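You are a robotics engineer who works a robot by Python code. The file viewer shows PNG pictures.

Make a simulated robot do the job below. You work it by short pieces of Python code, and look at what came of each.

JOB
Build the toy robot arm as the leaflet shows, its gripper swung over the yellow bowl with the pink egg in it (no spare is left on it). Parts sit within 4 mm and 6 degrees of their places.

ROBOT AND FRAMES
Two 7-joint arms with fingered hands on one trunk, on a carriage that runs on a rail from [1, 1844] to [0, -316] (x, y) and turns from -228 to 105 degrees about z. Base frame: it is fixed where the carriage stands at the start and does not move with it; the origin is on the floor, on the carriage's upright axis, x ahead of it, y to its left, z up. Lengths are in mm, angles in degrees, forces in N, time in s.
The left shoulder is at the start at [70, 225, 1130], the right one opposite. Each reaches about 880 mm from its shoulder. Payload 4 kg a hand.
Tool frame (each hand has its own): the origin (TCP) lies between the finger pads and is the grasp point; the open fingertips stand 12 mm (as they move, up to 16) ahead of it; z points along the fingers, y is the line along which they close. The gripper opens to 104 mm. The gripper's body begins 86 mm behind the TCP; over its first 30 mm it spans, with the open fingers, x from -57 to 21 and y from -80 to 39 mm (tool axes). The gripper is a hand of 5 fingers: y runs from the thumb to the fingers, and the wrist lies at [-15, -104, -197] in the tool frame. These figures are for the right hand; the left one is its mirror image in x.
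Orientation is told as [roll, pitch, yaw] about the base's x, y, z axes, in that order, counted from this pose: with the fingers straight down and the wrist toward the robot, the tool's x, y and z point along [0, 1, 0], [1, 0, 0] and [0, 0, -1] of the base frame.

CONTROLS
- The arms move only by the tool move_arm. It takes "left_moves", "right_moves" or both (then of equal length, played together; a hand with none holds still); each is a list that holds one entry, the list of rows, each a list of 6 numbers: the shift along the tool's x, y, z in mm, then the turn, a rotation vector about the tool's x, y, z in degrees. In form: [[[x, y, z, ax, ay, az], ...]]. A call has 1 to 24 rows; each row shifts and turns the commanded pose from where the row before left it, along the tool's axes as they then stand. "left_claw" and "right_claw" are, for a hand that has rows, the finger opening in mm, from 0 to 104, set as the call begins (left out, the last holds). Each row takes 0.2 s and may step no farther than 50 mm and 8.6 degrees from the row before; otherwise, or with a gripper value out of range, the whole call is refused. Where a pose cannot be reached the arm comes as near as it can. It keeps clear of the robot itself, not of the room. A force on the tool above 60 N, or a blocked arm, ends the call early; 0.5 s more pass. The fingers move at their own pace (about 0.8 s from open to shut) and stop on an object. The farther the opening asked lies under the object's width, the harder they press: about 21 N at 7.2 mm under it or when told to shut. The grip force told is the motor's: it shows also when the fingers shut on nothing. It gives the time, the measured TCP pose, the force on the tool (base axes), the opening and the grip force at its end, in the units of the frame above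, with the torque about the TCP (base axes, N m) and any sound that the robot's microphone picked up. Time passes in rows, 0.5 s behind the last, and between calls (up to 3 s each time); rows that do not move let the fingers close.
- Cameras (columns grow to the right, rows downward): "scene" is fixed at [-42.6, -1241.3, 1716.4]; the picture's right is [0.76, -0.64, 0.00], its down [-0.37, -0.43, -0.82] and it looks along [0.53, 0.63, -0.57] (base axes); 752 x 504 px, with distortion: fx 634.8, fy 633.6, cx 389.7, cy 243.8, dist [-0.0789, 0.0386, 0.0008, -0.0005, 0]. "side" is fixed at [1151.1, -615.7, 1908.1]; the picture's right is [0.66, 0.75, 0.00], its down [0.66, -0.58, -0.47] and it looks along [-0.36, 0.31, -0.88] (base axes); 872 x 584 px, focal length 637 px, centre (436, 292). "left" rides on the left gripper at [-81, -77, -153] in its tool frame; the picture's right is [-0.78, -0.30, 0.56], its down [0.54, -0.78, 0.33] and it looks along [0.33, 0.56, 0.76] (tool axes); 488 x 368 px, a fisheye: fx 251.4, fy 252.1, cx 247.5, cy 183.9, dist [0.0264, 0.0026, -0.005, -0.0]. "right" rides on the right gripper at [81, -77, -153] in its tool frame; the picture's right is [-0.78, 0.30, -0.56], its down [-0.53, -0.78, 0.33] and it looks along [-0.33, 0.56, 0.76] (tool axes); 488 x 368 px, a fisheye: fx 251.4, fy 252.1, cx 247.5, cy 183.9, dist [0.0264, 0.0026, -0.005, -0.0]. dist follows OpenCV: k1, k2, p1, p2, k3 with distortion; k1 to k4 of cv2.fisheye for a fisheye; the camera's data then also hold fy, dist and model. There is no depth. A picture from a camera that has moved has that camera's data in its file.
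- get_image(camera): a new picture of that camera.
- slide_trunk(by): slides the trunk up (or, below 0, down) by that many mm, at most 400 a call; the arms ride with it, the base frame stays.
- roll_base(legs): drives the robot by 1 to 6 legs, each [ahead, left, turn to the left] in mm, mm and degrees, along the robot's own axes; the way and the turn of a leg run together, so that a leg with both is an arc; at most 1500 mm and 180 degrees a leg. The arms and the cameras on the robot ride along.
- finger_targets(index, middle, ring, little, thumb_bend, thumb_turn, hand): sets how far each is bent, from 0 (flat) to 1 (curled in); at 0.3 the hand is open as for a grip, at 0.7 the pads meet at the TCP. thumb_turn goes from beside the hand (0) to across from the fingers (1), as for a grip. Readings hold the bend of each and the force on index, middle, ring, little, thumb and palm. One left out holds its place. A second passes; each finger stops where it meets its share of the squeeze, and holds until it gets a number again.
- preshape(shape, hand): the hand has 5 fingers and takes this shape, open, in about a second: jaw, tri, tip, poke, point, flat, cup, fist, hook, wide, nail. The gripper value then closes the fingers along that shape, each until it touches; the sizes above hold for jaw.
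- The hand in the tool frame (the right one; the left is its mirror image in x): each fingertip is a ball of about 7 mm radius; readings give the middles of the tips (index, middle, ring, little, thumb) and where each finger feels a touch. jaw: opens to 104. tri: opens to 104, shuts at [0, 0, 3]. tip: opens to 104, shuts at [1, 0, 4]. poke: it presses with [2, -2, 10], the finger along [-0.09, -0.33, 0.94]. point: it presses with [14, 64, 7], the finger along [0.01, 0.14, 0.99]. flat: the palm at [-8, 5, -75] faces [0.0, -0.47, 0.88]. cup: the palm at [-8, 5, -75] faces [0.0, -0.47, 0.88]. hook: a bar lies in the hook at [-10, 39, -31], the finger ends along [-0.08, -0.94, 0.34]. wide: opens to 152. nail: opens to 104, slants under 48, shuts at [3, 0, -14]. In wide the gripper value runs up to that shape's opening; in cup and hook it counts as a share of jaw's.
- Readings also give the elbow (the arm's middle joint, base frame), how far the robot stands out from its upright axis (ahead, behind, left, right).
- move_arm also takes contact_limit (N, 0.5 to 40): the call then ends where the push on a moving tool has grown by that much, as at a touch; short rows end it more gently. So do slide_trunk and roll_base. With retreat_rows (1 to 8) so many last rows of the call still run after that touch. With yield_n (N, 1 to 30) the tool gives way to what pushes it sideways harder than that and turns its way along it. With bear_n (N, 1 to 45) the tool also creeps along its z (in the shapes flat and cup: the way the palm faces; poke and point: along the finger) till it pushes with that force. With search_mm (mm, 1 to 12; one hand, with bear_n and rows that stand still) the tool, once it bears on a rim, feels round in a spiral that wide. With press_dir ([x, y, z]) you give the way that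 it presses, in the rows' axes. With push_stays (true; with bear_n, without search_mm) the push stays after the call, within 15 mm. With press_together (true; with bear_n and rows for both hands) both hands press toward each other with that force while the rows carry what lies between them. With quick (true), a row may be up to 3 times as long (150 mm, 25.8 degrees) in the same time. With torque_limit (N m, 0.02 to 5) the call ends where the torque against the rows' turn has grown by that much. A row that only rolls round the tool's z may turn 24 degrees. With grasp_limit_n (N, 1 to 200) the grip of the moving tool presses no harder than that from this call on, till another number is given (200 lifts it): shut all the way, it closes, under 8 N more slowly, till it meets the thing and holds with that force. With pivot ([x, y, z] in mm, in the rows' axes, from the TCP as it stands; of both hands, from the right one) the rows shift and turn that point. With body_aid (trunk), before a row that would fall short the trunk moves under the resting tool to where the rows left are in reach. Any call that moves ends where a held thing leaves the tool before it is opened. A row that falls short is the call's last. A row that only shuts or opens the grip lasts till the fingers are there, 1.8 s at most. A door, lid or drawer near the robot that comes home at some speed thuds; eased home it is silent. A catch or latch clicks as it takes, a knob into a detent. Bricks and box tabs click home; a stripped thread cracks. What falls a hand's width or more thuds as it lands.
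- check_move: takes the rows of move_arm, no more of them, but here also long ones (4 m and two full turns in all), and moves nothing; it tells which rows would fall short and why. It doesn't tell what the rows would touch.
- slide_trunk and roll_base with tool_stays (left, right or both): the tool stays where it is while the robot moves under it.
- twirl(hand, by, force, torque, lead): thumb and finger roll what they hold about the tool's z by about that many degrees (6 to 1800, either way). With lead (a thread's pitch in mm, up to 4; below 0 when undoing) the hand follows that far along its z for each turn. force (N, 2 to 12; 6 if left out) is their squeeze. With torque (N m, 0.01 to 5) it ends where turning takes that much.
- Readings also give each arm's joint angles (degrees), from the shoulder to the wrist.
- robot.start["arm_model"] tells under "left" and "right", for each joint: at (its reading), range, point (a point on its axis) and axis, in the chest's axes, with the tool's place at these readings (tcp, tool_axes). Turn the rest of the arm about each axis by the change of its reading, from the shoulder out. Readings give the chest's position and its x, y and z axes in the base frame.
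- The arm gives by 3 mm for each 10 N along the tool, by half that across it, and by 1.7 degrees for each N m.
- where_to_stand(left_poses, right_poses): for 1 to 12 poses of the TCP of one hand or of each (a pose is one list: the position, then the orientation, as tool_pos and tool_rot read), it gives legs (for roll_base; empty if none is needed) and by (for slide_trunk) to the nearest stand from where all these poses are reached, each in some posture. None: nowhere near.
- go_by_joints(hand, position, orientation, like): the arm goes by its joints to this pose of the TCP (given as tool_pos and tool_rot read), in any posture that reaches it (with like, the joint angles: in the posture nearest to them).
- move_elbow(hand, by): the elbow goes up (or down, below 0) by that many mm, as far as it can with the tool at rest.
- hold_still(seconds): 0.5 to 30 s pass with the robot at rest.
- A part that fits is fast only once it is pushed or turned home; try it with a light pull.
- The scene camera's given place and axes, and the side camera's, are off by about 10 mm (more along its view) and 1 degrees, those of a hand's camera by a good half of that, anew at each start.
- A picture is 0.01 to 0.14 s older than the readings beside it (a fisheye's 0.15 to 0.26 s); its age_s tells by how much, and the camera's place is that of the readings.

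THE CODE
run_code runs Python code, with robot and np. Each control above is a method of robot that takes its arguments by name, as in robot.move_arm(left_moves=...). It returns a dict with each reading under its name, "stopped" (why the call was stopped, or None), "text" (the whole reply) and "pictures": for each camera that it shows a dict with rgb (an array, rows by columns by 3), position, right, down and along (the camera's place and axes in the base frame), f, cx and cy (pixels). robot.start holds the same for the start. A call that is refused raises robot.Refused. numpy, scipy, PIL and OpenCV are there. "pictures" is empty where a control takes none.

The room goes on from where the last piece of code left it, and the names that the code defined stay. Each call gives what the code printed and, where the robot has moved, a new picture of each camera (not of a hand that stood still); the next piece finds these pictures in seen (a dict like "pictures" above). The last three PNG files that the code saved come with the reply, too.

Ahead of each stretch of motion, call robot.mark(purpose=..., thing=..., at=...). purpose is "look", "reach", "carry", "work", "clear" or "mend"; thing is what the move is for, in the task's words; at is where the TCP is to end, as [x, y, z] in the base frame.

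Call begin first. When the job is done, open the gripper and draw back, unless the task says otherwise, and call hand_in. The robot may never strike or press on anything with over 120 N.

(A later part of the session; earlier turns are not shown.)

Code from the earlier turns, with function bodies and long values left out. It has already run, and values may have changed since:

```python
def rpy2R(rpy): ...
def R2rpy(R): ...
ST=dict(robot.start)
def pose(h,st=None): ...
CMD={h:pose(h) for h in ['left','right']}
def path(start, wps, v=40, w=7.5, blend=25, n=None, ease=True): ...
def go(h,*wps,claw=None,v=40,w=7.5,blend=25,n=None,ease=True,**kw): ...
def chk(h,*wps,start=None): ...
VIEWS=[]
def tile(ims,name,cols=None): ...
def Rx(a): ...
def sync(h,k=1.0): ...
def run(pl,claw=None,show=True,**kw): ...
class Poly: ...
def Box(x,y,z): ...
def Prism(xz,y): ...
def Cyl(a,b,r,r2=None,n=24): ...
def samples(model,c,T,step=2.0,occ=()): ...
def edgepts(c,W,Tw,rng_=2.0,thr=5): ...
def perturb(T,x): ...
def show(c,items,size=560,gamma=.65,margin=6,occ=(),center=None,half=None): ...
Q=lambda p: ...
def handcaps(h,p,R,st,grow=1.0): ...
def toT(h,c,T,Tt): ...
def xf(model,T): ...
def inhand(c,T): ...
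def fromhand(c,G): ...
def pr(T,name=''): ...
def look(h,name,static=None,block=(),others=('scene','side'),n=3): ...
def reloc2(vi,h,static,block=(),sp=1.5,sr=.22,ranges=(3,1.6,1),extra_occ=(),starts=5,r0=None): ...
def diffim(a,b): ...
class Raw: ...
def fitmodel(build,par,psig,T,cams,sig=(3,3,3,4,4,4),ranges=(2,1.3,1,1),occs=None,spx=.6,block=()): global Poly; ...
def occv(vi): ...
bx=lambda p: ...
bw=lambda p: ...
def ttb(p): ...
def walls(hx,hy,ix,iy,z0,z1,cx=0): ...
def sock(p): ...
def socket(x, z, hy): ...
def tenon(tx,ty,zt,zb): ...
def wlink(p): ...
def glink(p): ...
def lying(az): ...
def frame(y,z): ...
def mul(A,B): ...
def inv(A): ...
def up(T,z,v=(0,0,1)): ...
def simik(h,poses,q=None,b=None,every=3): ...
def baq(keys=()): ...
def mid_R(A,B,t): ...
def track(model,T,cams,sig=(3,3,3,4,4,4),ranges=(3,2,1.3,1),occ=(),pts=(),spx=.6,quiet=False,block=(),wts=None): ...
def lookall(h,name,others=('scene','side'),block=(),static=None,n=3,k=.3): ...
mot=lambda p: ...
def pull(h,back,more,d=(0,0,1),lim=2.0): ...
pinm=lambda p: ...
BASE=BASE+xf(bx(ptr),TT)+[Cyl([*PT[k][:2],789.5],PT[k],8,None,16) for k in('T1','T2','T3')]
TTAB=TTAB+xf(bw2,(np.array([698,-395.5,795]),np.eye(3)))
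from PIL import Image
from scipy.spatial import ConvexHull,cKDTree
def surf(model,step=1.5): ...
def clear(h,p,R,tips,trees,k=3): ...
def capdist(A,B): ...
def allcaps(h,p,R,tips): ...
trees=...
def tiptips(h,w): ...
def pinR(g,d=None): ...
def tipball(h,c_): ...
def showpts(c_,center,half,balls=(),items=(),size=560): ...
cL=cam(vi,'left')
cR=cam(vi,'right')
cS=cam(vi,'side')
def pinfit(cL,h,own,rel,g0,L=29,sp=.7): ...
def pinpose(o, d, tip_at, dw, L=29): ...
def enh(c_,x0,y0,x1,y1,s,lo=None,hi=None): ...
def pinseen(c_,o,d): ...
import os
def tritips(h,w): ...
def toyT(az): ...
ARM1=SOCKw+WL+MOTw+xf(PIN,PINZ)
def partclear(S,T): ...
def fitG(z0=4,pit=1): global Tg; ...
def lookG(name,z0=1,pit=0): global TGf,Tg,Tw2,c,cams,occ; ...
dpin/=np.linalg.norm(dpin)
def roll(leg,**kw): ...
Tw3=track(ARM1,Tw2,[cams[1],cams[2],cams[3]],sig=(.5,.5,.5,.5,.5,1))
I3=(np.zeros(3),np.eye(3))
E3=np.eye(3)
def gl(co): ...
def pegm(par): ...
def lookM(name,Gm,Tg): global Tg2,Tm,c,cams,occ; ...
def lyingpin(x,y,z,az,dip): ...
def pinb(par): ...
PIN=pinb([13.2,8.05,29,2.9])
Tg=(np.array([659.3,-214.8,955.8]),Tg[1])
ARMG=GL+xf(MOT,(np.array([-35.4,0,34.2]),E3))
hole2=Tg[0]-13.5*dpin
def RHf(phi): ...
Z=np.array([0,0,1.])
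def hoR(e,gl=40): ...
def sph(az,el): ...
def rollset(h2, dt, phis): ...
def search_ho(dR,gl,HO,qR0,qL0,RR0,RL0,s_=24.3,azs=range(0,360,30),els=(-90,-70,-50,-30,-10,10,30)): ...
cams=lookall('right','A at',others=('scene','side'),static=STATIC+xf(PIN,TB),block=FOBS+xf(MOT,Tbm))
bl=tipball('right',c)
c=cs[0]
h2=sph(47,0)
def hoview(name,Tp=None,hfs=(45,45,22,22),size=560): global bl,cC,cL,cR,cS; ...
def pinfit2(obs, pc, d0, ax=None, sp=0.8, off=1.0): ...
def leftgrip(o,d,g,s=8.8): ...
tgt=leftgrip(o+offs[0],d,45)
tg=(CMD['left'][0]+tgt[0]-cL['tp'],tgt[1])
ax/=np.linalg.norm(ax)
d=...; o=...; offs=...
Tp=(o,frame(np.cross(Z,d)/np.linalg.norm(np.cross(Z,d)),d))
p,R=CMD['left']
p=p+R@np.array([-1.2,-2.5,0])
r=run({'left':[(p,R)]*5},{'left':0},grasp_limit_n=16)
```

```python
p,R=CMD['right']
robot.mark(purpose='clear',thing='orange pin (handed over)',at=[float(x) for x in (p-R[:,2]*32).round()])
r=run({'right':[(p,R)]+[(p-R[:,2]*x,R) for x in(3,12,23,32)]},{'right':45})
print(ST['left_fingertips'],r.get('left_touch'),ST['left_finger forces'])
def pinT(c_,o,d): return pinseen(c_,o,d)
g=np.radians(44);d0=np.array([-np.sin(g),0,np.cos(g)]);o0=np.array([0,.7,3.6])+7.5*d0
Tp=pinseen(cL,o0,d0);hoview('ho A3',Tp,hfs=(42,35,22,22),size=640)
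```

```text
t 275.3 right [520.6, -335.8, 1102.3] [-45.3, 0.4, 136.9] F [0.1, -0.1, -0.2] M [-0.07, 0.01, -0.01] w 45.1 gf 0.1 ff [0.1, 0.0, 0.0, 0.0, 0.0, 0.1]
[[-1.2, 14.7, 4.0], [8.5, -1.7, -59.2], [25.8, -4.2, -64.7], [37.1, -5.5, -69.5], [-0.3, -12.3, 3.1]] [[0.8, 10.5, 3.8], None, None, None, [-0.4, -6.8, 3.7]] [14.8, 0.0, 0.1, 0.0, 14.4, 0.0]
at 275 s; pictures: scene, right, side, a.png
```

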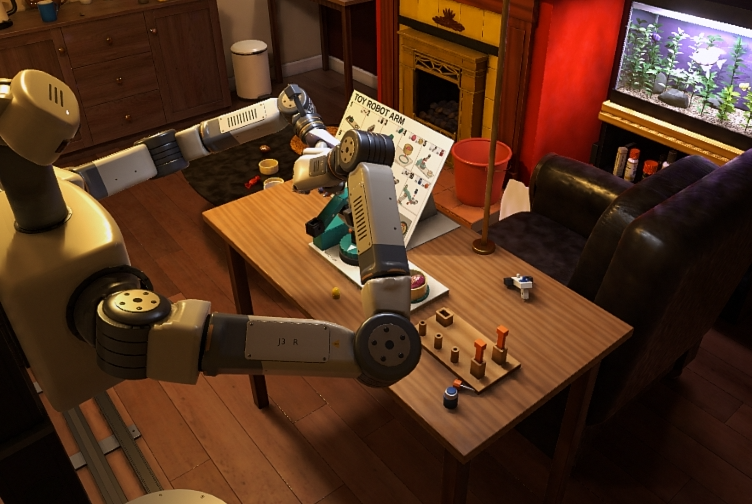

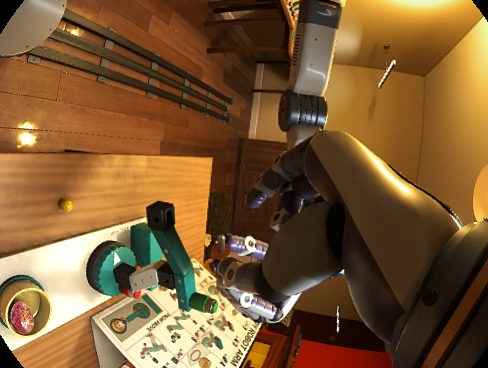

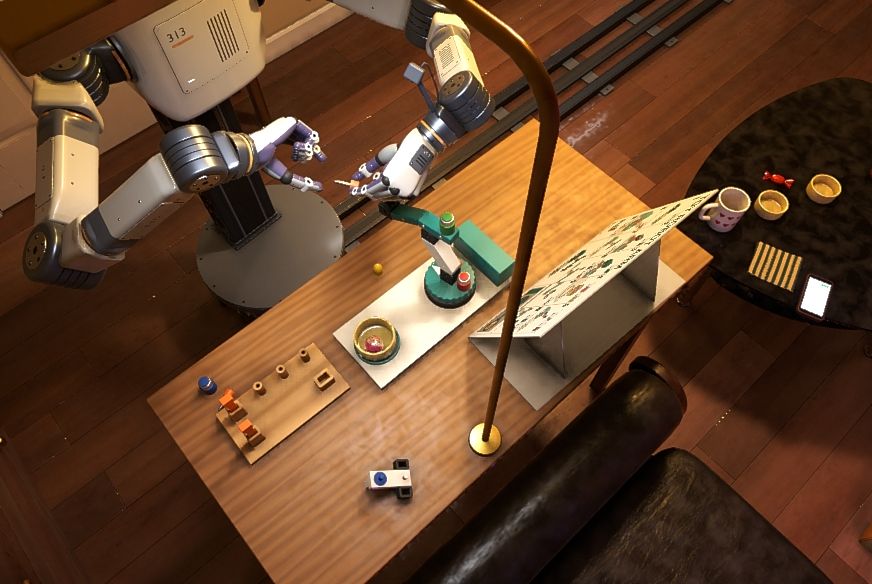

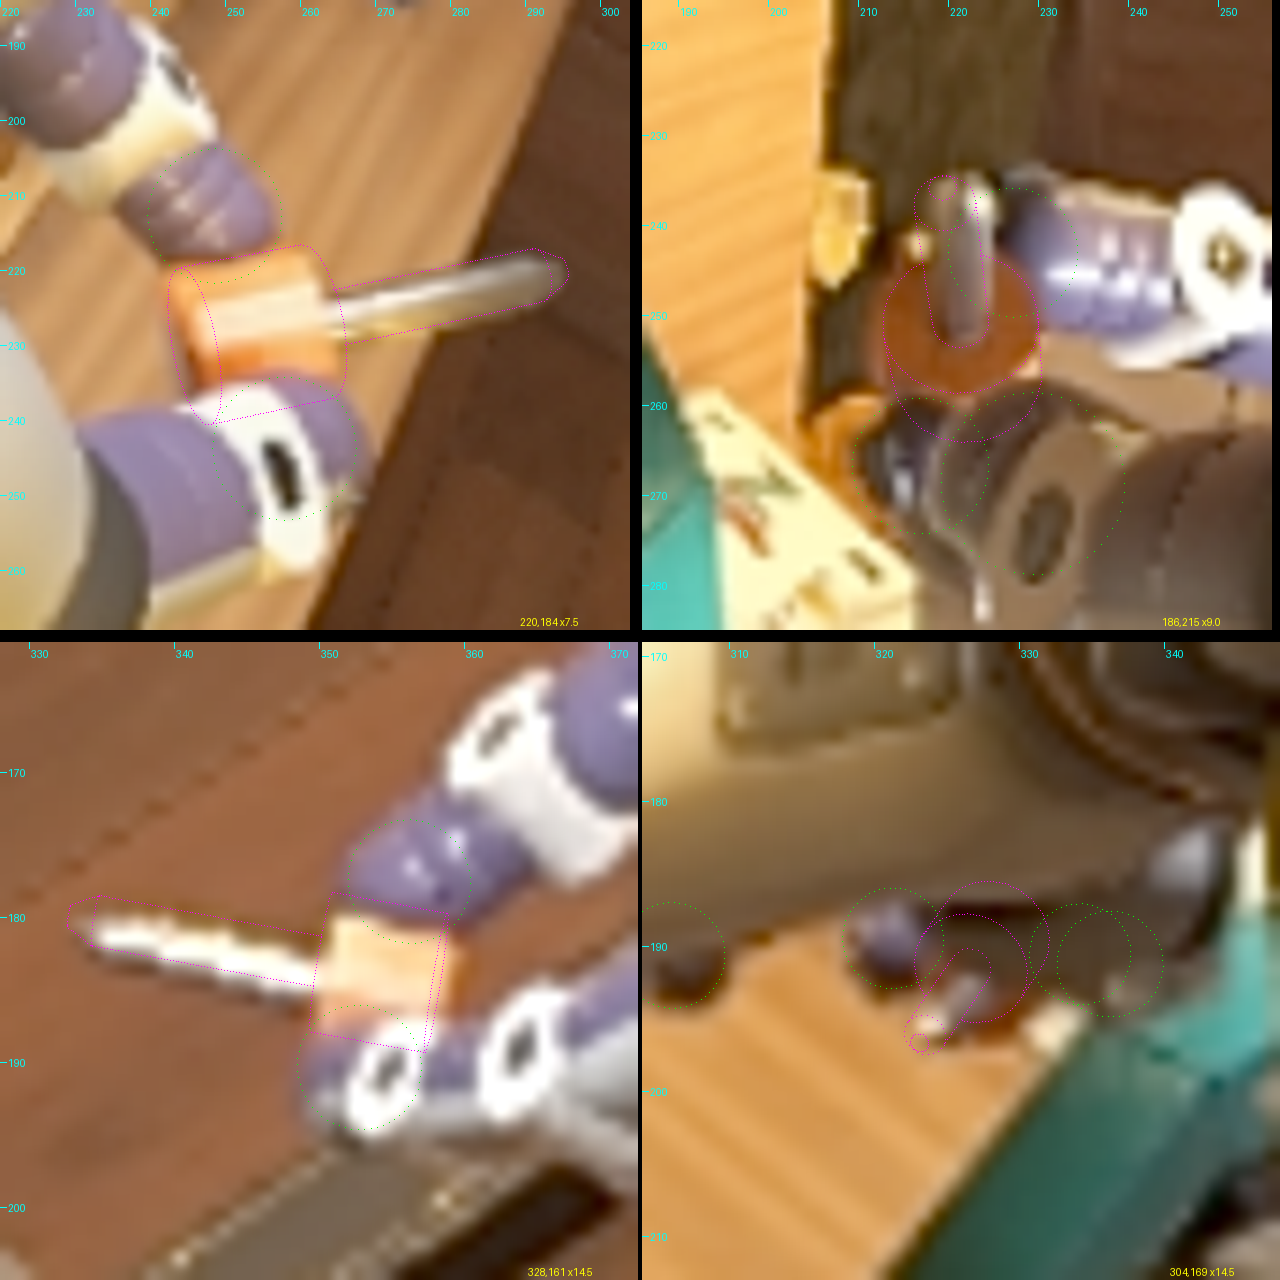

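```python
own=[(-13.2,(245.1,229.6)),(0,(262.9,226.4)),(29,(295.5,220.3))]
rel=[(cR,np.array([960,322])/9,np.array([969,200])/9),(cS,np.array([325,980])/14.5,np.array([75,925])/14.5)]
o,d=pinfit(cL,'left',own,rel,np.radians(45))
# the toy as the right, side and left cameras see it now
vi=len(VIEWS)-1;cRr=reloc2(vi,'right',BASE+xf(ARM1,Tw3),TTAB,extra_occ=handcaps('left',*pose('left'),ST,5))
occ=handcaps('left',*pose('left'),ST,5)+handcaps('right',*pose('right'),ST,5)
Tw3=track(ARM1,Tw3,[cRr,cS],sig=(.4,.4,.4,.5,.5,1),occ=occ,block=xf(ARMG,Tg));pr(Tw3)
TGf=mul(Tw3,(np.array([40,0,100.]),E3));Tg=track(ARMG,Tg,[cRr,cS],sig=(1,1,1,1,1,1),occ=occ,block=xf(ARM1,Tw3));pr(mul(inv(TGf),Tg))
TOY=xf(ARM1,Tw3)+xf(ARMG,Tg);STATIC=BASE+TOY;trees['toy']=cKDTree(surf(TOY))
Rl=Tw3[1];dpin=Rl[:,1]*[1,1,0];dpin/=np.linalg.norm(dpin);yv=np.cross(Z,dpin);hole2=TGf[0]-13.5*dpin+[0,0,-.5]
pre,R1=pinpose(o,d,hole2-7*dpin,dpin);print(pre,R2rpy(R1))
wl=[(np.array([600,-190,1085.]),mid_R(CMD['left'][1],R1,.5)),(pre-dpin*35+[0,0,45],R1),(pre-dpin*20+[0,0,6],R1)]
PL=path(CMD['left'],wl,v=34,blend=30);PL+=path(PL[-1],[(pre,R1)],v=10);simik('left',PL)
PINs=surf(PIN,2);GP=(o,frame(np.array([0,1.,0])-d[1]*d,d))
Rb=rpy2R([0,-50,101]);print(Rb[:,2])
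bs=mul(TGf,(np.array([0,13.5+8,-15.]),E3))[0]
pb=bs-Rb@np.array([1,0,3.5])
wr=[(np.array([590,-330,1030.]),mid_R(CMD['right'][1],Rb,.7)),(pb+dpin*22+[0,0,4],Rb)]
PR=path(CMD['right'],wr,v=30,blend=30);PR+=path(PR[-1],[(pb+dpin*5,Rb)],v=9);simik('right',PR)
for i in range(len(PL)):
    a=PL[i];b=PR[min(i,len(PR)-1)]
    print(a[0].round(),b[0].round(),capdist(allcaps('left',*a,tiptips('left',12)),allcaps('right',*b,tiptips('right',10)))[0],partclear(PINs,mul(a,GP))['toy'],clear('left',*a,tiptips('left',12),trees,1)['toy'],clear('right',*b,tiptips('right',10),trees,1)['toy'])
print(clear('right',pb,Rb,tiptips('right',0),trees,4))
```

```text
res [ 0.4  0.7 -1.6  0.4  0.9 -1.7 -0.8 -2.2 -0.1 -0.7 -0.2  0.6 -0.2  0.5]
origin [-5.75  0.62  8.4 ] dir [-0.74 -0.03  0.67] gamma 47.6 pinch at -7.0
reloc2 [ 1.05 -0.   -2.72  0.11 -0.11 -0.09] n 778 scores [235, 234, 234, 233, 232]
track [ 0.03 -0.28  0.36 -0.43 -0.03  0.26] +- [0.12 0.13 0.15 0.17 0.11 0.25] n/med [(283, 0.33), (325, 0.28)]
 [ 700.44 -207.22  856.34] [   0.25    0.82 -168.69]
track [ 0.43 -0.11 -0.3  -0.38  0.33 -0.5 ] +- [0.12 0.18 0.11 0.25 0.12 0.15] n/med [(388, 0.3), (346, 0.26)]
 [ 0.   -0.01 -0.25] [-0.4   0.38 -0.31]
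[ 647.22 -156.86  957.58] [-42.4    0.    12.82]
[ 569. -278. 1074.] [ 78.  27. -60.  71. 123. -72.  11.] e 0 elbow [ 350.   73. 1077.] wrist [ 612.  -84. 1175.]
[ 594. -208. 1083.] [ 79.  40. -61.  84. 112. -62.  29.] e 0 elbow [ 307.  138. 1091.] wrist [ 563.  -20. 1200.]
[ 621. -155. 1043.] [ 80.  50. -69.  94.  93. -49.  51.] e 0 elbow [ 268.  176. 1098.] wrist [ 524.   -1. 1172.]
[ 642. -133.  976.] [ 76.  51. -75.  99.  67. -43.  75.] e 0 elbow [ 257.  182. 1083.] wrist [ 509.  -15. 1111.]
[ 646. -153.  959.] [ 74.  49. -75.  98.  63. -43.  78.] e 0 elbow [ 268.  171. 1071.] wrist [ 513.  -36. 1094.]
[ 647. -157.  958.] [ 74.  48. -74.  98.  62. -43.  79.] e 0 elbow [ 271.  168. 1069.] wrist [ 513.  -40. 1093.]
[-0.15  0.75 -0.64]
[ 528. -336. 1093.] [ 72.  38. -45. 101. 112. -77. -86.] e 0 elbow [ 365. -716. 1059.] wrist [ 524. -505. 1240.]
[ 561. -333. 1060.] [ 65.  33. -41.  87. 118. -79. -82.] e 0 elbow [ 369. -690. 1022.] wrist [ 590. -519. 1180.]
[ 596. -324. 1024.] [ 60.  25. -36.  71. 120. -82. -78.] e 0 elbow [ 375. -649.  990.] wrist [ 646. -525. 1108.]
[ 646. -281.  972.] [ 63.  12. -34.  45. 119. -85. -85.] e 0 elbow [ 395. -575.  993.] wrist [ 702. -490. 1031.]
[ 669. -255.  946.] [ 70.   2. -26.  19. 112. -90. -93.] e 0 elbow [ 410. -516. 1029.] wrist [ 725. -467.  993.]
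[ 667. -243.  943.] [ 69.   1. -25.  19. 110. -89. -93.] e 0 elbow [ 409. -510. 1026.] wrist [ 723. -455.  990.]
[ 569. -278. 1074.] [ 528. -336. 1093.] (52.0, 'idxD', 'thD') 106.9 [(54.5, 'palm3')] [(146.4, 'idxD')]
[ 578. -255. 1077.] [ 539. -335. 1082.] (65.2, 'idxD', 'idxD') 99.2 [(54.4, 'palm3')] [(135.9, 'idxD')]
[ 586. -231. 1080.] [ 550. -334. 1071.] (82.8, 'idxD', 'idxD') 95.3 [(63.7, 'litP')] [(126.2, 'idxD')]
[ 594. -208. 1083.] [ 561. -333. 1060.] (103.8, 'idxD', 'idxD') 92.3 [(73.0, 'ringP')] [(117.5, 'idxD')]
[ 602. -187. 1078.] [ 571. -332. 1049.] (122.2, 'thD', 'idxM') 86.6 [(71.9, 'idxM')] [(110.0, 'idxD')]
[ 611. -171. 1062.] [ 582. -330. 1038.] (134.4, 'thD', 'idxM') 72.3 [(61.5, 'idxM')] [(102.8, 'idxD')]
[ 621. -155. 1043.] [ 596. -324. 1024.] (140.8, 'thD', 'idxM') 55.5 [(57.1, 'idxM')] [(87.7, 'idxD')]
[ 630. -140. 1024.] [ 612. -311. 1007.] (141.2, 'thD', 'idxM') 42.7 [(61.8, 'idxD')] [(65.8, 'idxD')]
[ 638. -129. 1003.] [ 629. -296.  989.] (135.4, 'thD', 'idxM') 37.4 [(65.0, 'idxD')] [(44.4, 'idxD')]
[ 642. -133.  976.] [ 646. -281.  972.] (118.3, 'thD', 'idxD') 31.7 [(60.1, 'idxD')] [(29.8, 'idxD')]
[ 643. -137.  964.] [ 663. -266.  954.] (101.9, 'thD', 'idxD') 26.8 [(55.3, 'idxD')] [(17.9, 'idxM')]
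[ 644. -143.  962.] [ 670. -260.  947.] (91.6, 'idxD', 'idxD') 20.8 [(49.3, 'idxD')] [(13.7, 'idxM')]
[ 646. -153.  959.] [ 669. -255.  946.] (76.5, 'idxD', 'idxD') 10.8 [(39.3, 'idxD')] [(8.6, 'idxM')]
[ 647. -157.  958.] [ 667. -247.  944.] (64.2, 'idxD', 'idxD') 6.8 [(35.3, 'idxD')] [(0.2, 'idxM')]
{'toy': [(-5.6, 'idxM'), (-4.8, 'idxD'), (1.2, 'idxP'), (5.3, 'thD')], 'base': [(126.8, 'idxD'), (126.9, 'thD'), (132.2, 'th2'), (136.9, 'th1')], 'tt': [(96.0, 'th2'), (96.1, 'thD'), (105.2, 'th1'), (106.4, 'idxD')], 'fing': [(193.7, 'wrist'), (238.9, 'cam'), (311.0, 'palm1'), (313.7, 'palm2')]}
at 275 s; pictures: none, as the robot has not moved
```

```python
Rb=rpy2R([58,0,11.3]);bs=mul(TGf,(np.array([0,13.5+6.5,-9.]),E3))[0];pb=bs-Rb@np.array([1,0,3.2])
wr=[(np.array([540,-385,1050.]),rpy2R([-5,-5,80])),(np.array([630,-330,980.]),rpy2R([45,0,25])),(pb+dpin*24+[0,0,3],Rb)]
PR=path(CMD['right'],wr,v=40,w=7.5,blend=30);PR+=path(PR[-1],[(pb+dpin*4,Rb)],v=9);simik('right',PR)
PL2=PL
for i in range(len(PR)):
    a=PL2[min(i,len(PL2)-1)];b=PR[i]
    print(a[0].round(),b[0].round(),capdist(allcaps('left',*a,tiptips('left',12)),allcaps('right',*b,tiptips('right',10)))[0],clear('right',*b,tiptips('right',10),trees,1)['toy'])
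print(clear('right',pb,Rb,tiptips('right',0),trees,4)['toy'],capdist(allcaps('left',pre+dpin*36,R1,tiptips('left',12)),allcaps('right',pb,Rb,tiptips('right',0))))
print(chk('right',*wr,(pb,Rb)));print(chk('left',*wl,(pre+dpin*36,R1)))
```

```text
[ 523. -339. 1096.] [ 73.  40. -46. 104. 110. -76. -82.] e 0 elbow [ 363. -723. 1067.] wrist [ 508. -503. 1249.]
[ 529. -356. 1080.] [ 76.  43. -50. 105. 105. -73. -59.] e 0 elbow [ 356. -736. 1078.] wrist [ 504. -505. 1245.]
[ 535. -372. 1063.] [ 79.  44. -55. 104. 101. -73. -37.] e 0 elbow [ 354. -743. 1092.] wrist [ 508. -505. 1241.]
[ 546. -381. 1045.] [ 80.  44. -59. 101.  99. -73. -18.] e 0 elbow [ 355. -742. 1098.] wrist [ 525. -505. 1231.]
[ 574. -364. 1023.] [ 76.  42. -59.  94.  99. -67.  -4.] e 0 elbow [ 359. -732. 1077.] wrist [ 560. -510. 1192.]
[ 603. -347. 1001.] [ 72.  40. -59.  89.  98. -61.  12.] e 0 elbow [ 361. -722. 1055.] wrist [ 584. -513. 1150.]
[ 632. -324.  978.] [ 68.  37. -59.  84.  95. -53.  30.] e 0 elbow [ 363. -708. 1033.] wrist [ 600. -505. 1106.]
[ 669. -261.  951.] [ 62.  30. -61.  81.  84. -37.  47.] e 0 elbow [ 369. -671.  999.] wrist [ 601. -454. 1043.]
[ 666. -244.  948.] [ 62.  28. -61.  81.  81. -36.  50.] e 0 elbow [ 372. -661.  996.] wrist [ 598. -437. 1040.]
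[ 665. -242.  948.] [ 62.  28. -61.  81.  81. -36.  50.] e 0 elbow [ 373. -659.  995.] wrist [ 597. -434. 1040.]
[ 569. -278. 1074.] [ 523. -339. 1096.] (59.7, 'idxD', 'thD') [(151.6, 'idxD')]
[ 578. -255. 1077.] [ 525. -345. 1091.] (81.7, 'idxD', 'idxD') [(149.3, 'idxD')]
[ 586. -231. 1080.] [ 527. -350. 1085.] (107.5, 'idxD', 'idxD') [(147.4, 'idxD')]
[ 594. -208. 1083.] [ 529. -356. 1080.] (131.8, 'thD', 'idxM') [(145.8, 'idxD')]
[ 602. -187. 1078.] [ 531. -361. 1074.] (153.6, 'thD', 'idxM') [(144.6, 'idxD')]
[ 611. -171. 1062.] [ 533. -367. 1069.] (173.3, 'thD', 'idxM') [(143.8, 'idxD')]
[ 621. -155. 1043.] [ 535. -372. 1063.] (193.2, 'thD', 'idxM') [(143.3, 'idxD')]
[ 630. -140. 1024.] [ 537. -378. 1058.] (212.8, 'th2', 'idxP') [(142.5, 'idxM')]
[ 638. -129. 1003.] [ 540. -382. 1052.] (226.3, 'th2', 'idxP') [(140.9, 'idxM')]
[ 642. -133.  976.] [ 546. -381. 1045.] (217.5, 'cam', 'idxP') [(135.9, 'idxM')]
[ 643. -137.  964.] [ 555. -376. 1038.] (207.6, 'cam', 'idxP') [(128.5, 'idxM')]
[ 644. -143.  962.] [ 565. -370. 1031.] (200.6, 'cam', 'idxP') [(122.2, 'idxM')]
[ 646. -153.  959.] [ 574. -364. 1023.] (188.9, 'th2', 'idxM') [(115.7, 'idxM')]
[ 647. -157.  958.] [ 584. -358. 1016.] (177.9, 'th2', 'idxM') [(107.2, 'idxM')]
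[ 647. -157.  958.] [ 593. -353. 1009.] (170.6, 'thD', 'idxM') [(99.6, 'idxM')]
[ 647. -157.  958.] [ 603. -347. 1001.] (163.4, 'thD', 'idxM') [(93.0, 'idxM')]
[ 647. -157.  958.] [ 612. -341.  994.] (157.3, 'thD', 'idxM') [(87.8, 'idxM')]
[ 647. -157.  958.] [ 621. -335.  987.] (152.0, 'thD', 'idxD') [(83.2, 'idxD')]
[ 647. -157.  958.] [ 632. -324.  978.] (140.5, 'thD', 'idxD') [(74.7, 'idxD')]
[ 647. -157.  958.] [ 647. -300.  967.] (117.7, 'thD', 'idxD') [(54.5, 'idxD')]
[ 647. -157.  958.] [ 663. -272.  955.] (94.2, 'idxD', 'idxD') [(31.3, 'idxD')]
[ 647. -157.  958.] [ 669. -261.  951.] (84.8, 'idxD', 'idxD') [(22.3, 'idxD')]
[ 647. -157.  958.] [ 668. -257.  950.] (80.9, 'idxD', 'idxD') [(18.3, 'idxD')]
[ 647. -157.  958.] [ 667. -251.  949.] (74.3, 'idxD', 'idxD') [(11.7, 'idxD')]
[ 647. -157.  958.] [ 666. -244.  948.] (67.8, 'idxD', 'idxD') [(5.0, 'idxD')]
[ 647. -157.  958.] [ 665. -242.  948.] (65.2, 'idxD', 'idxD') [(2.3, 'idxD')]
[(-1.7, 'idxD'), (-0.4, 'thD'), (7.4, 'idxM'), (10.9, 'th2')] [(26.0, 'idxD', 'idxD'), (28.1, 'thD', 'thD'), (31.0, 'idxD', 'thD'), (31.2, 'thD', 'idxD')]
every row is in reach
right fingertips at the last pose, as now bent (base frame): [[693.0, -228.0, 948.0], [670.0, -281.0, 969.0], [670.0, -298.0, 958.0], [671.0, -310.0, 952.0], [635.0, -241.0, 949.0]]
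every row is in reach
left fingertips at the last pose, as now bent (base frame): [[668.0, -193.0, 955.0], [642.0, -149.0, 996.0], [636.0, -132.0, 988.0], [631.0, -122.0, 984.0], [643.0, -198.0, 956.0]]
at 275 s; pictures: scene, side
```

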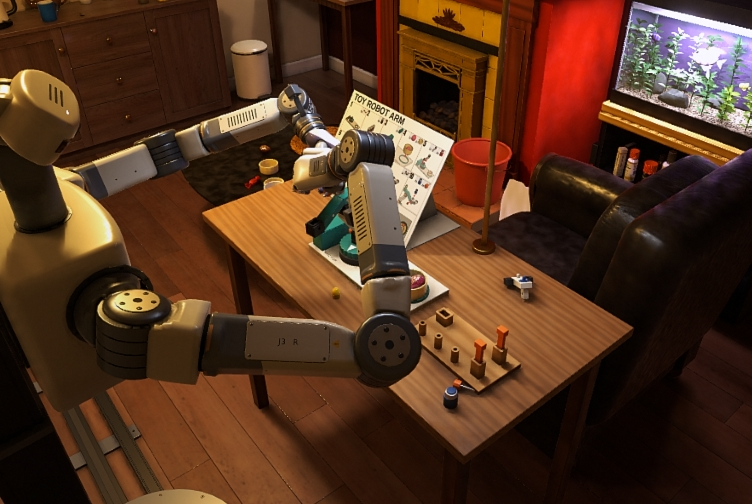

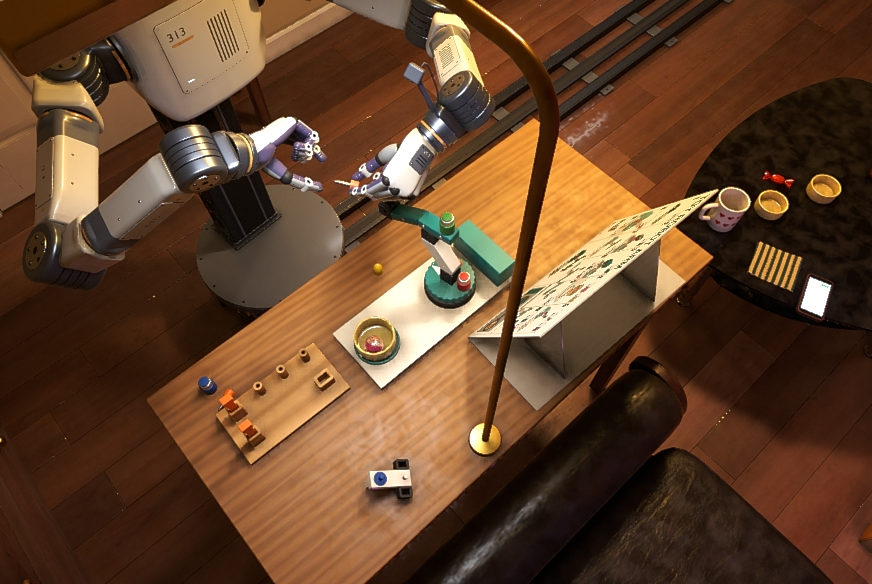

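```python
PR=path(CMD['right'],wr,v=40,w=8.2,blend=30);PR+=path(PR[-1],[(pb+dpin*6.5,Rb)],v=9)
PL=path(CMD['left'],wl,n=len(PR)-4,blend=30);PL+=path(PL[-1],[(pre,R1)],v=8);print(len(PL),len(PR))
robot.mark(purpose='carry',thing='orange pin to the white link socket (right hand steadies the toy)',at=[float(x) for x in pre.round()])
r=run({'left':PL,'right':PR},{'right':4})
def lookP(name,hole,R,models,fit=True,hf=42):
    global cams,c,cR,Tp,occ
    cams=lookall('left',name,others=('right','side'));c,cR=cams[:2]
    Tp=pinseen(c,o,d);print('tip-hole',R.T@(Tp[0]+29*Tp[1][:,2]-hole),'dir',R.T@Tp[1][:,2])
    bl=tipball('right',cR);print('right tips',(bl-hole)@R-[0,27,0])
    tile([show(enh(c,0,0,5,5,1,5,190),[(PIN,Tp),(models,I3,(0,255,0))],center=hole-8*R[:,1],half=hf,size=760,gamma=.8),showpts(cR,hole+10*R[:,1],60,bl,[(PIN,Tp),(models,I3,(0,0,255))],size=600),showpts(cams[2],hole,30,bl,[(PIN,Tp),(models,I3,(0,0,255))],size=540)],'a.png')
lookP('pinA pre',hole2,Rl,TOY)
```

```text
24 24
t 280.6 left [646.0, -157.3, 958.1] [-42.3, 0.1, 12.9] F [0.1, 0.6, 0.4] M [-0.03, 0.0, 0.02] w 10.2 gf 15.5 ff [14.7, 0.0, 0.0, 0.0, 14.4, 0.1]
t 280.6 right [665.2, -243.0, 951.2] [57.8, -0.2, 11.5] F [0.2, -0.7, 0.4] M [-0.04, 0.0, -0.03] w 3.1 gf 0.0 ff [0.1, 0.0, 0.0, 0.0, 0.1, 0.0]
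reloc2 [ 0.89 -0.76 -2.06  0.22  0.08 -0.05] n 1035 scores [523, 521, 520, 519, 487]
reloc2 [ 0.66  0.62 -1.37 -0.19  0.04 -0.23] n 750 scores [308, 307, 306, 299, 269]
seen-cmd [-0.16 -2.   -1.48]
tip-hole [ 0.61 -5.09 -1.67] dir [ 0.    1.   -0.01]
right tips [[-9.88 11.13 -7.1 ]
 [ 9.42 13.05 -6.93]]
at 281 s; pictures: scene, right, left, side
```

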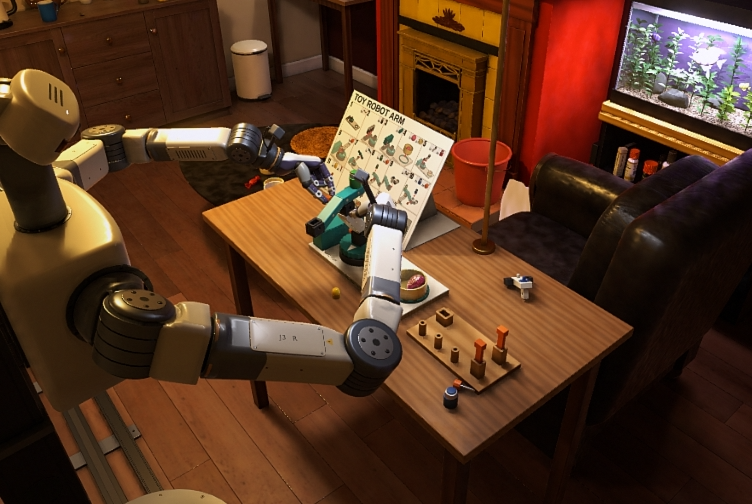

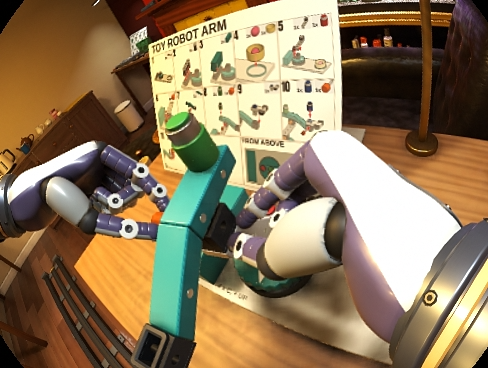

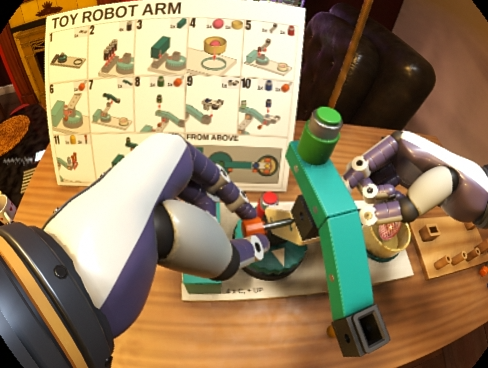

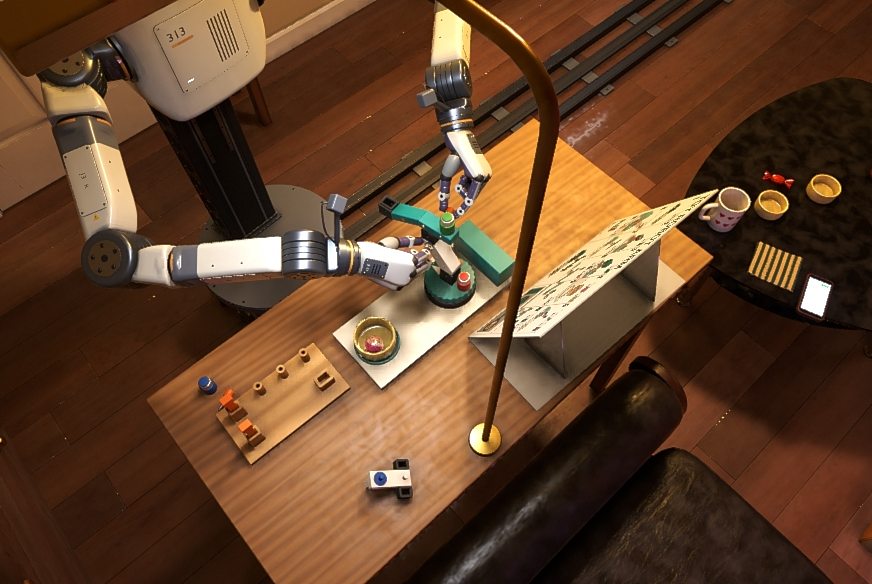

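View /workdir/runs/start0/a.png

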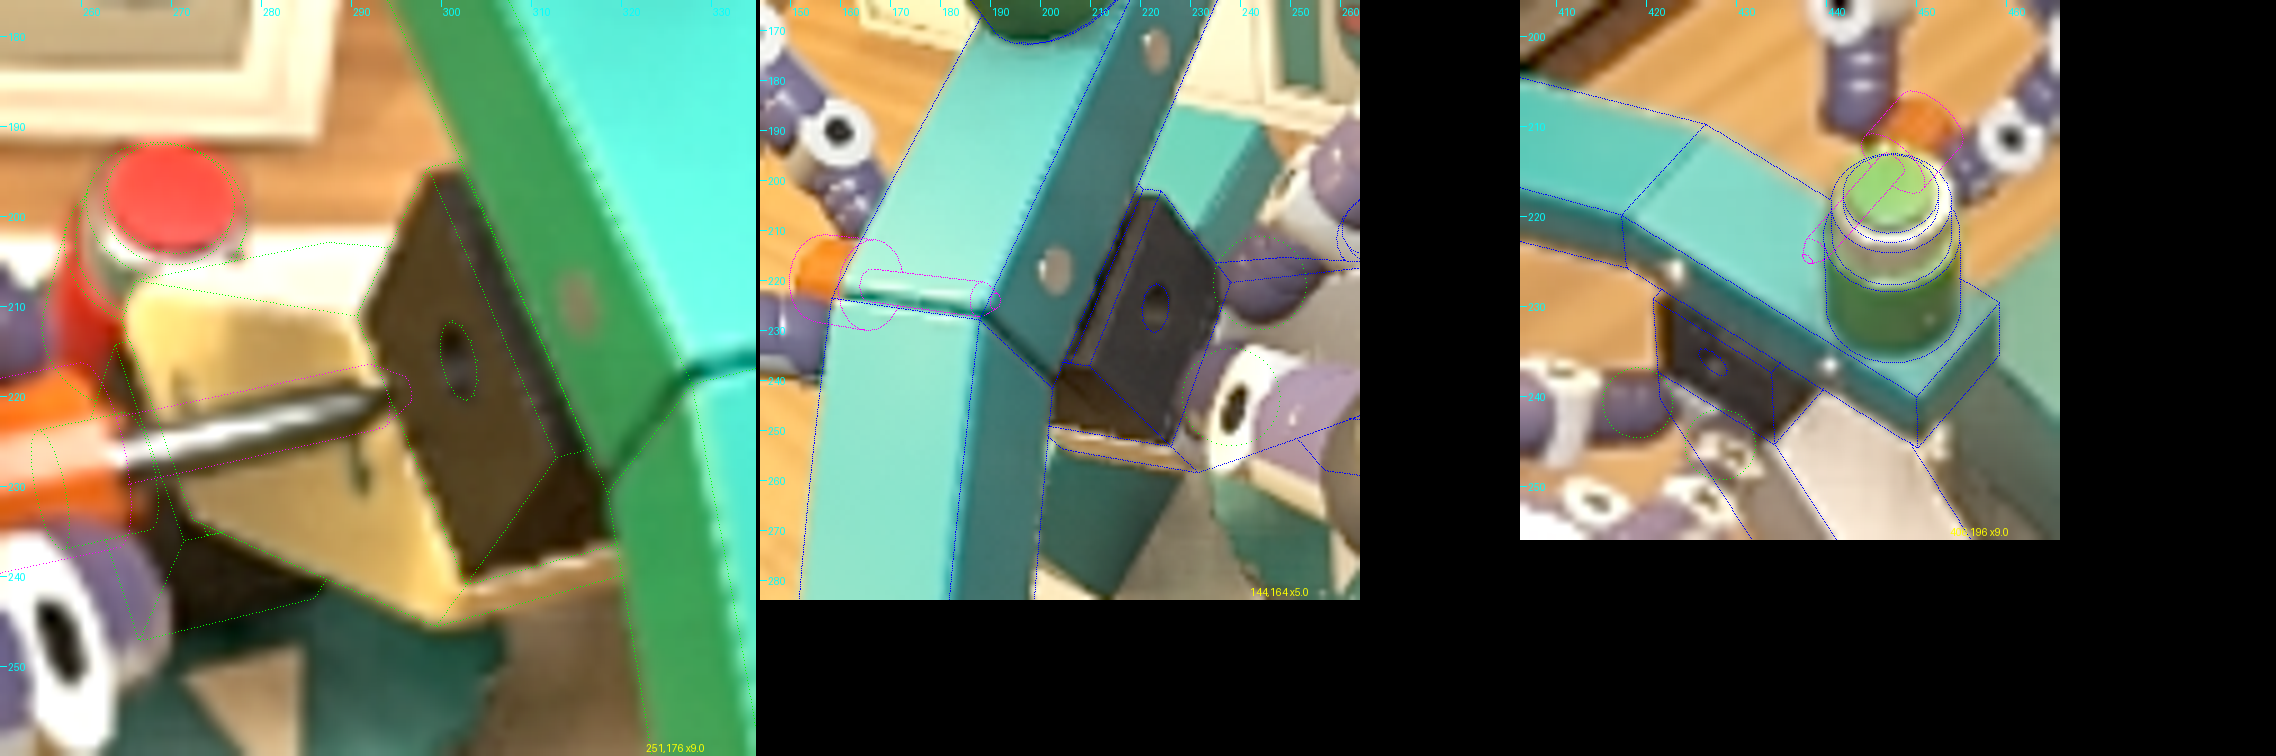

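```python
_tile=tile
def tile(ims,name,cols=None):
    _tile(ims,name,cols);im=Image.open(name)
    while os.path.getsize(name)>950000:
        im=im.quantize(255,dither=Image.Dither.NONE) if im.mode!='P' else im.convert('RGB').resize((int(im.width*.85),int(im.height*.85)));im.save(name)
pl=CMD['left'][0]+Rl@np.array([-1.0,2.8,1.9]);pr_=CMD['right'][0]+Rl@np.array([0,-4.2,-1.5])
r=run({'left':path(CMD['left'],[(pl,R1)],n=3,ease=False),'right':path(CMD['right'],[(pr_,Rb)],n=3,ease=False)},contact_limit=2)
lookP('pinA pre2',hole2,Rl,TOY,hf=32)
```

```text
t 281.5 left [648.3, -160.0, 959.3] [-42.4, 0.0, 12.9] F [-0.1, 0.4, 0.2] M [0.02, 0.05, -0.01] w 10.2 gf 16.4 ff [14.8, 0.0, 0.1, 0.0, 14.3, 0.0]
t 281.5 right [665.8, -239.8, 948.7] [57.8, -0.2, 11.5] F [-0.1, -1.3, 0.6] M [0.02, 0.01, 0.02] w 3.1 gf 0.1 ff [0.1, 0.1, 0.1, 0.0, 0.0, 0.0]
reloc2 [ 1.02 -1.05 -1.61  0.27  0.13 -0.08] n 1003 scores [503, 503, 502, 501, 468]
reloc2 [ 0.82 -0.04 -0.9  -0.32  0.06 -0.17] n 748 scores [284, 283, 283, 282, 262]
seen-cmd [ 0.   -2.09 -1.73]
tip-hole [-0.51 -2.17 -0.03] dir [ 0.    1.   -0.01]
right tips [[-10.15   8.33  -8.46]
 [  9.16  10.26  -8.29]]
at 282 s; pictures: scene, right, side
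```

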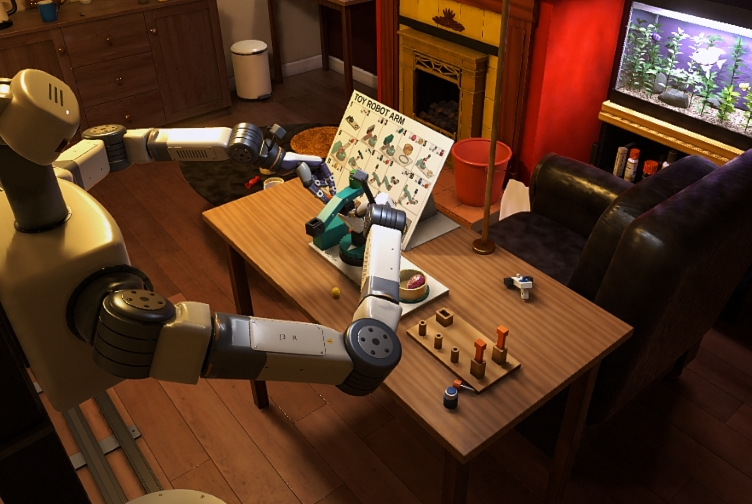

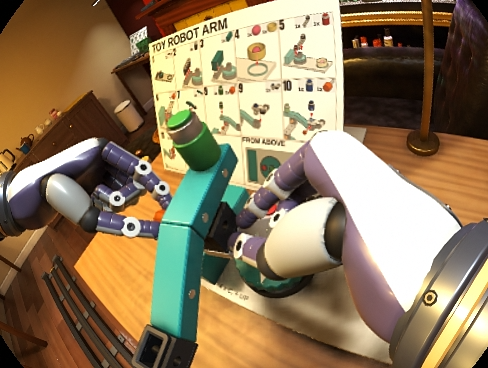

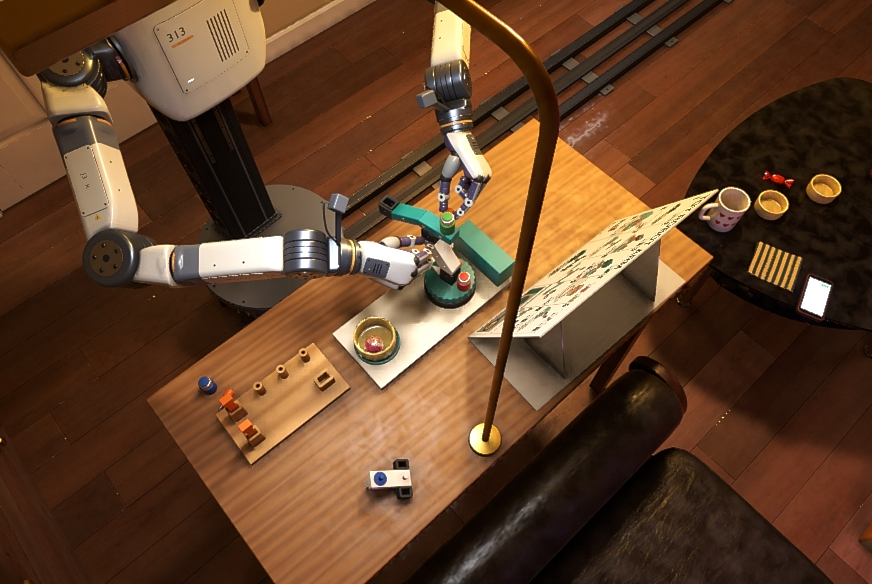

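View /workdir/runs/start0/a.png

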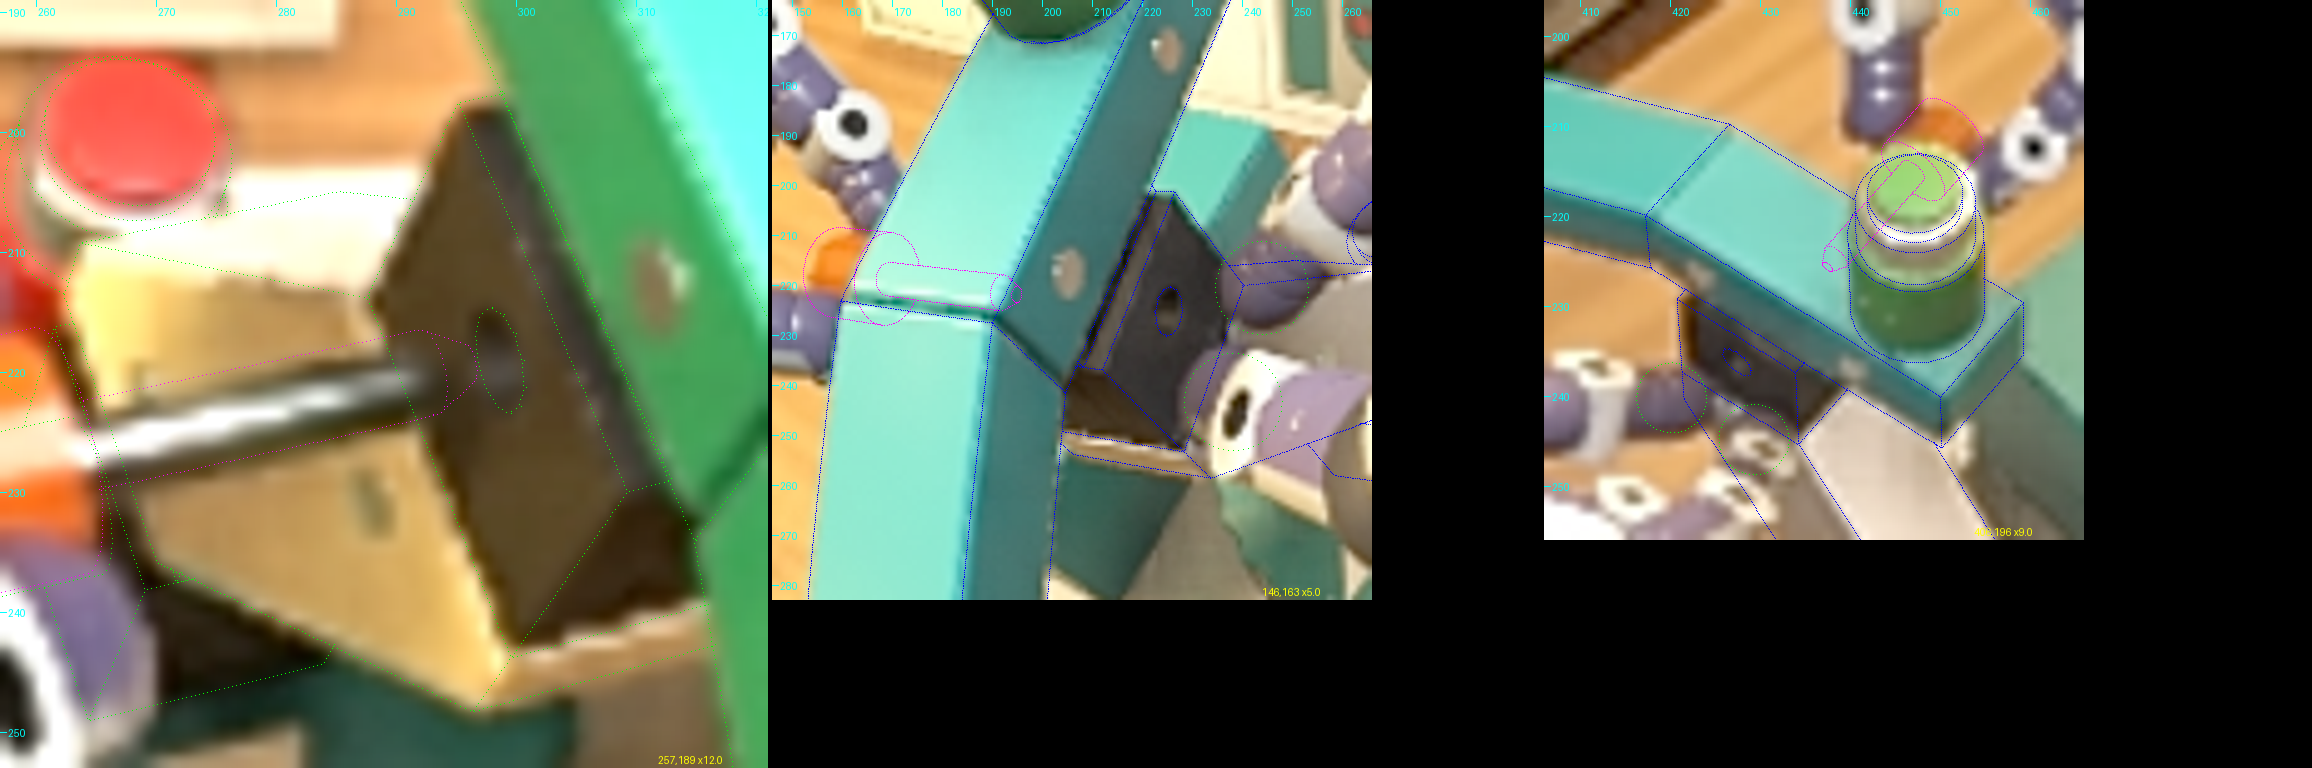

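```python
def tile(ims,name,cols=None):
    cols=cols or len(ims);rows=[ims[i:i+cols] for i in range(0,len(ims),cols)]
    W=max(sum(i.width+4 for i in r_) for r_ in rows);H=sum(max(i.height for i in r_)+4 for r_ in rows);im=Image.new('RGB',(W,H));y=0
    for r_ in rows:
        x=0
        for i in r_: im.paste(i,(x,y));x+=i.width+4
        y+=max(i.height for i in r_)+4
    if max(W,H)>1930: k=1930/max(W,H);im=im.resize((int(W*k),int(H*k)),Image.LANCZOS)
    im.save(name)
    if os.path.getsize(name)>1100000: im.quantize(255,dither=Image.Dither.NONE).save(name)
p00=CMD['left'][0]+Rl@np.array([0,0,.3]);pr_=CMD['right'][0]-dpin*1.0
robot.mark(purpose='work',thing='push the orange pin through the white link socket',at=[float(x) for x in (p00+31*dpin).round()])
r=run({'left':[(p00+dpin*x,R1) for x in(2,4.5,7,10.5,14.5,18.5,22.5,26,29,31,32.5,33.5)],'right':[(pr_,Rb)]},contact_limit=4)
print(r['stopped'],r.get('heard'),(CMD['left'][0]-p00)@Rl,r.get('right_touch'))
lookP('pinA in',hole2,Rl,TOY,hf=32)
```

```text
STOPPED: stopped in row 12 (left hand): the force on the tool changed by as much as was asked; the commanded pose now lies on the row's line, as far along as the tool got
t 284.8 left [653.5, -190.1, 962.1] [-42.4, 0.0, 12.9] F [-0.5, 1.0, 0.5] M [0.01, 0.02, -0.02] w 10.2 gf 16.2 ff [14.9, 0.1, 0.1, 0.0, 15.0, 0.0]
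t 284.8 right [666.0, -240.0, 949.2] [57.8, -0.2, 11.5] F [0.9, -0.4, -0.3] M [0.02, 0.0, -0.04] w 5.9 gf 0.0 ff [0.6, 0.1, 0.1, 0.0, 0.1, 0.0]
stopped in row 12 (left hand): the force on the tool changed by as much as was asked; the commanded pose now lies on the row's line, as far along as the tool got None [ 0.   31.04 -0.14] [[4.2, 10.5, 11.8], None, None, None, None]
reloc2 [ 0.5  -1.07 -1.96  0.13  0.02 -0.18] n 828 scores [405, 404, 404, 403, 402]
reloc2 [ 0.27  0.75 -1.01  0.01 -0.02 -0.14] n 749 scores [295, 294, 293, 292, 252]
seen-cmd [-0.04 -1.43 -0.08]
tip-hole [-0.59 28.23  1.91] dir [ 0.    1.   -0.01]
right tips [[-10.44   7.6   -8.31]
 [  8.86   9.53  -8.2 ]]
at 285 s; pictures: scene, left, side, a.png
```

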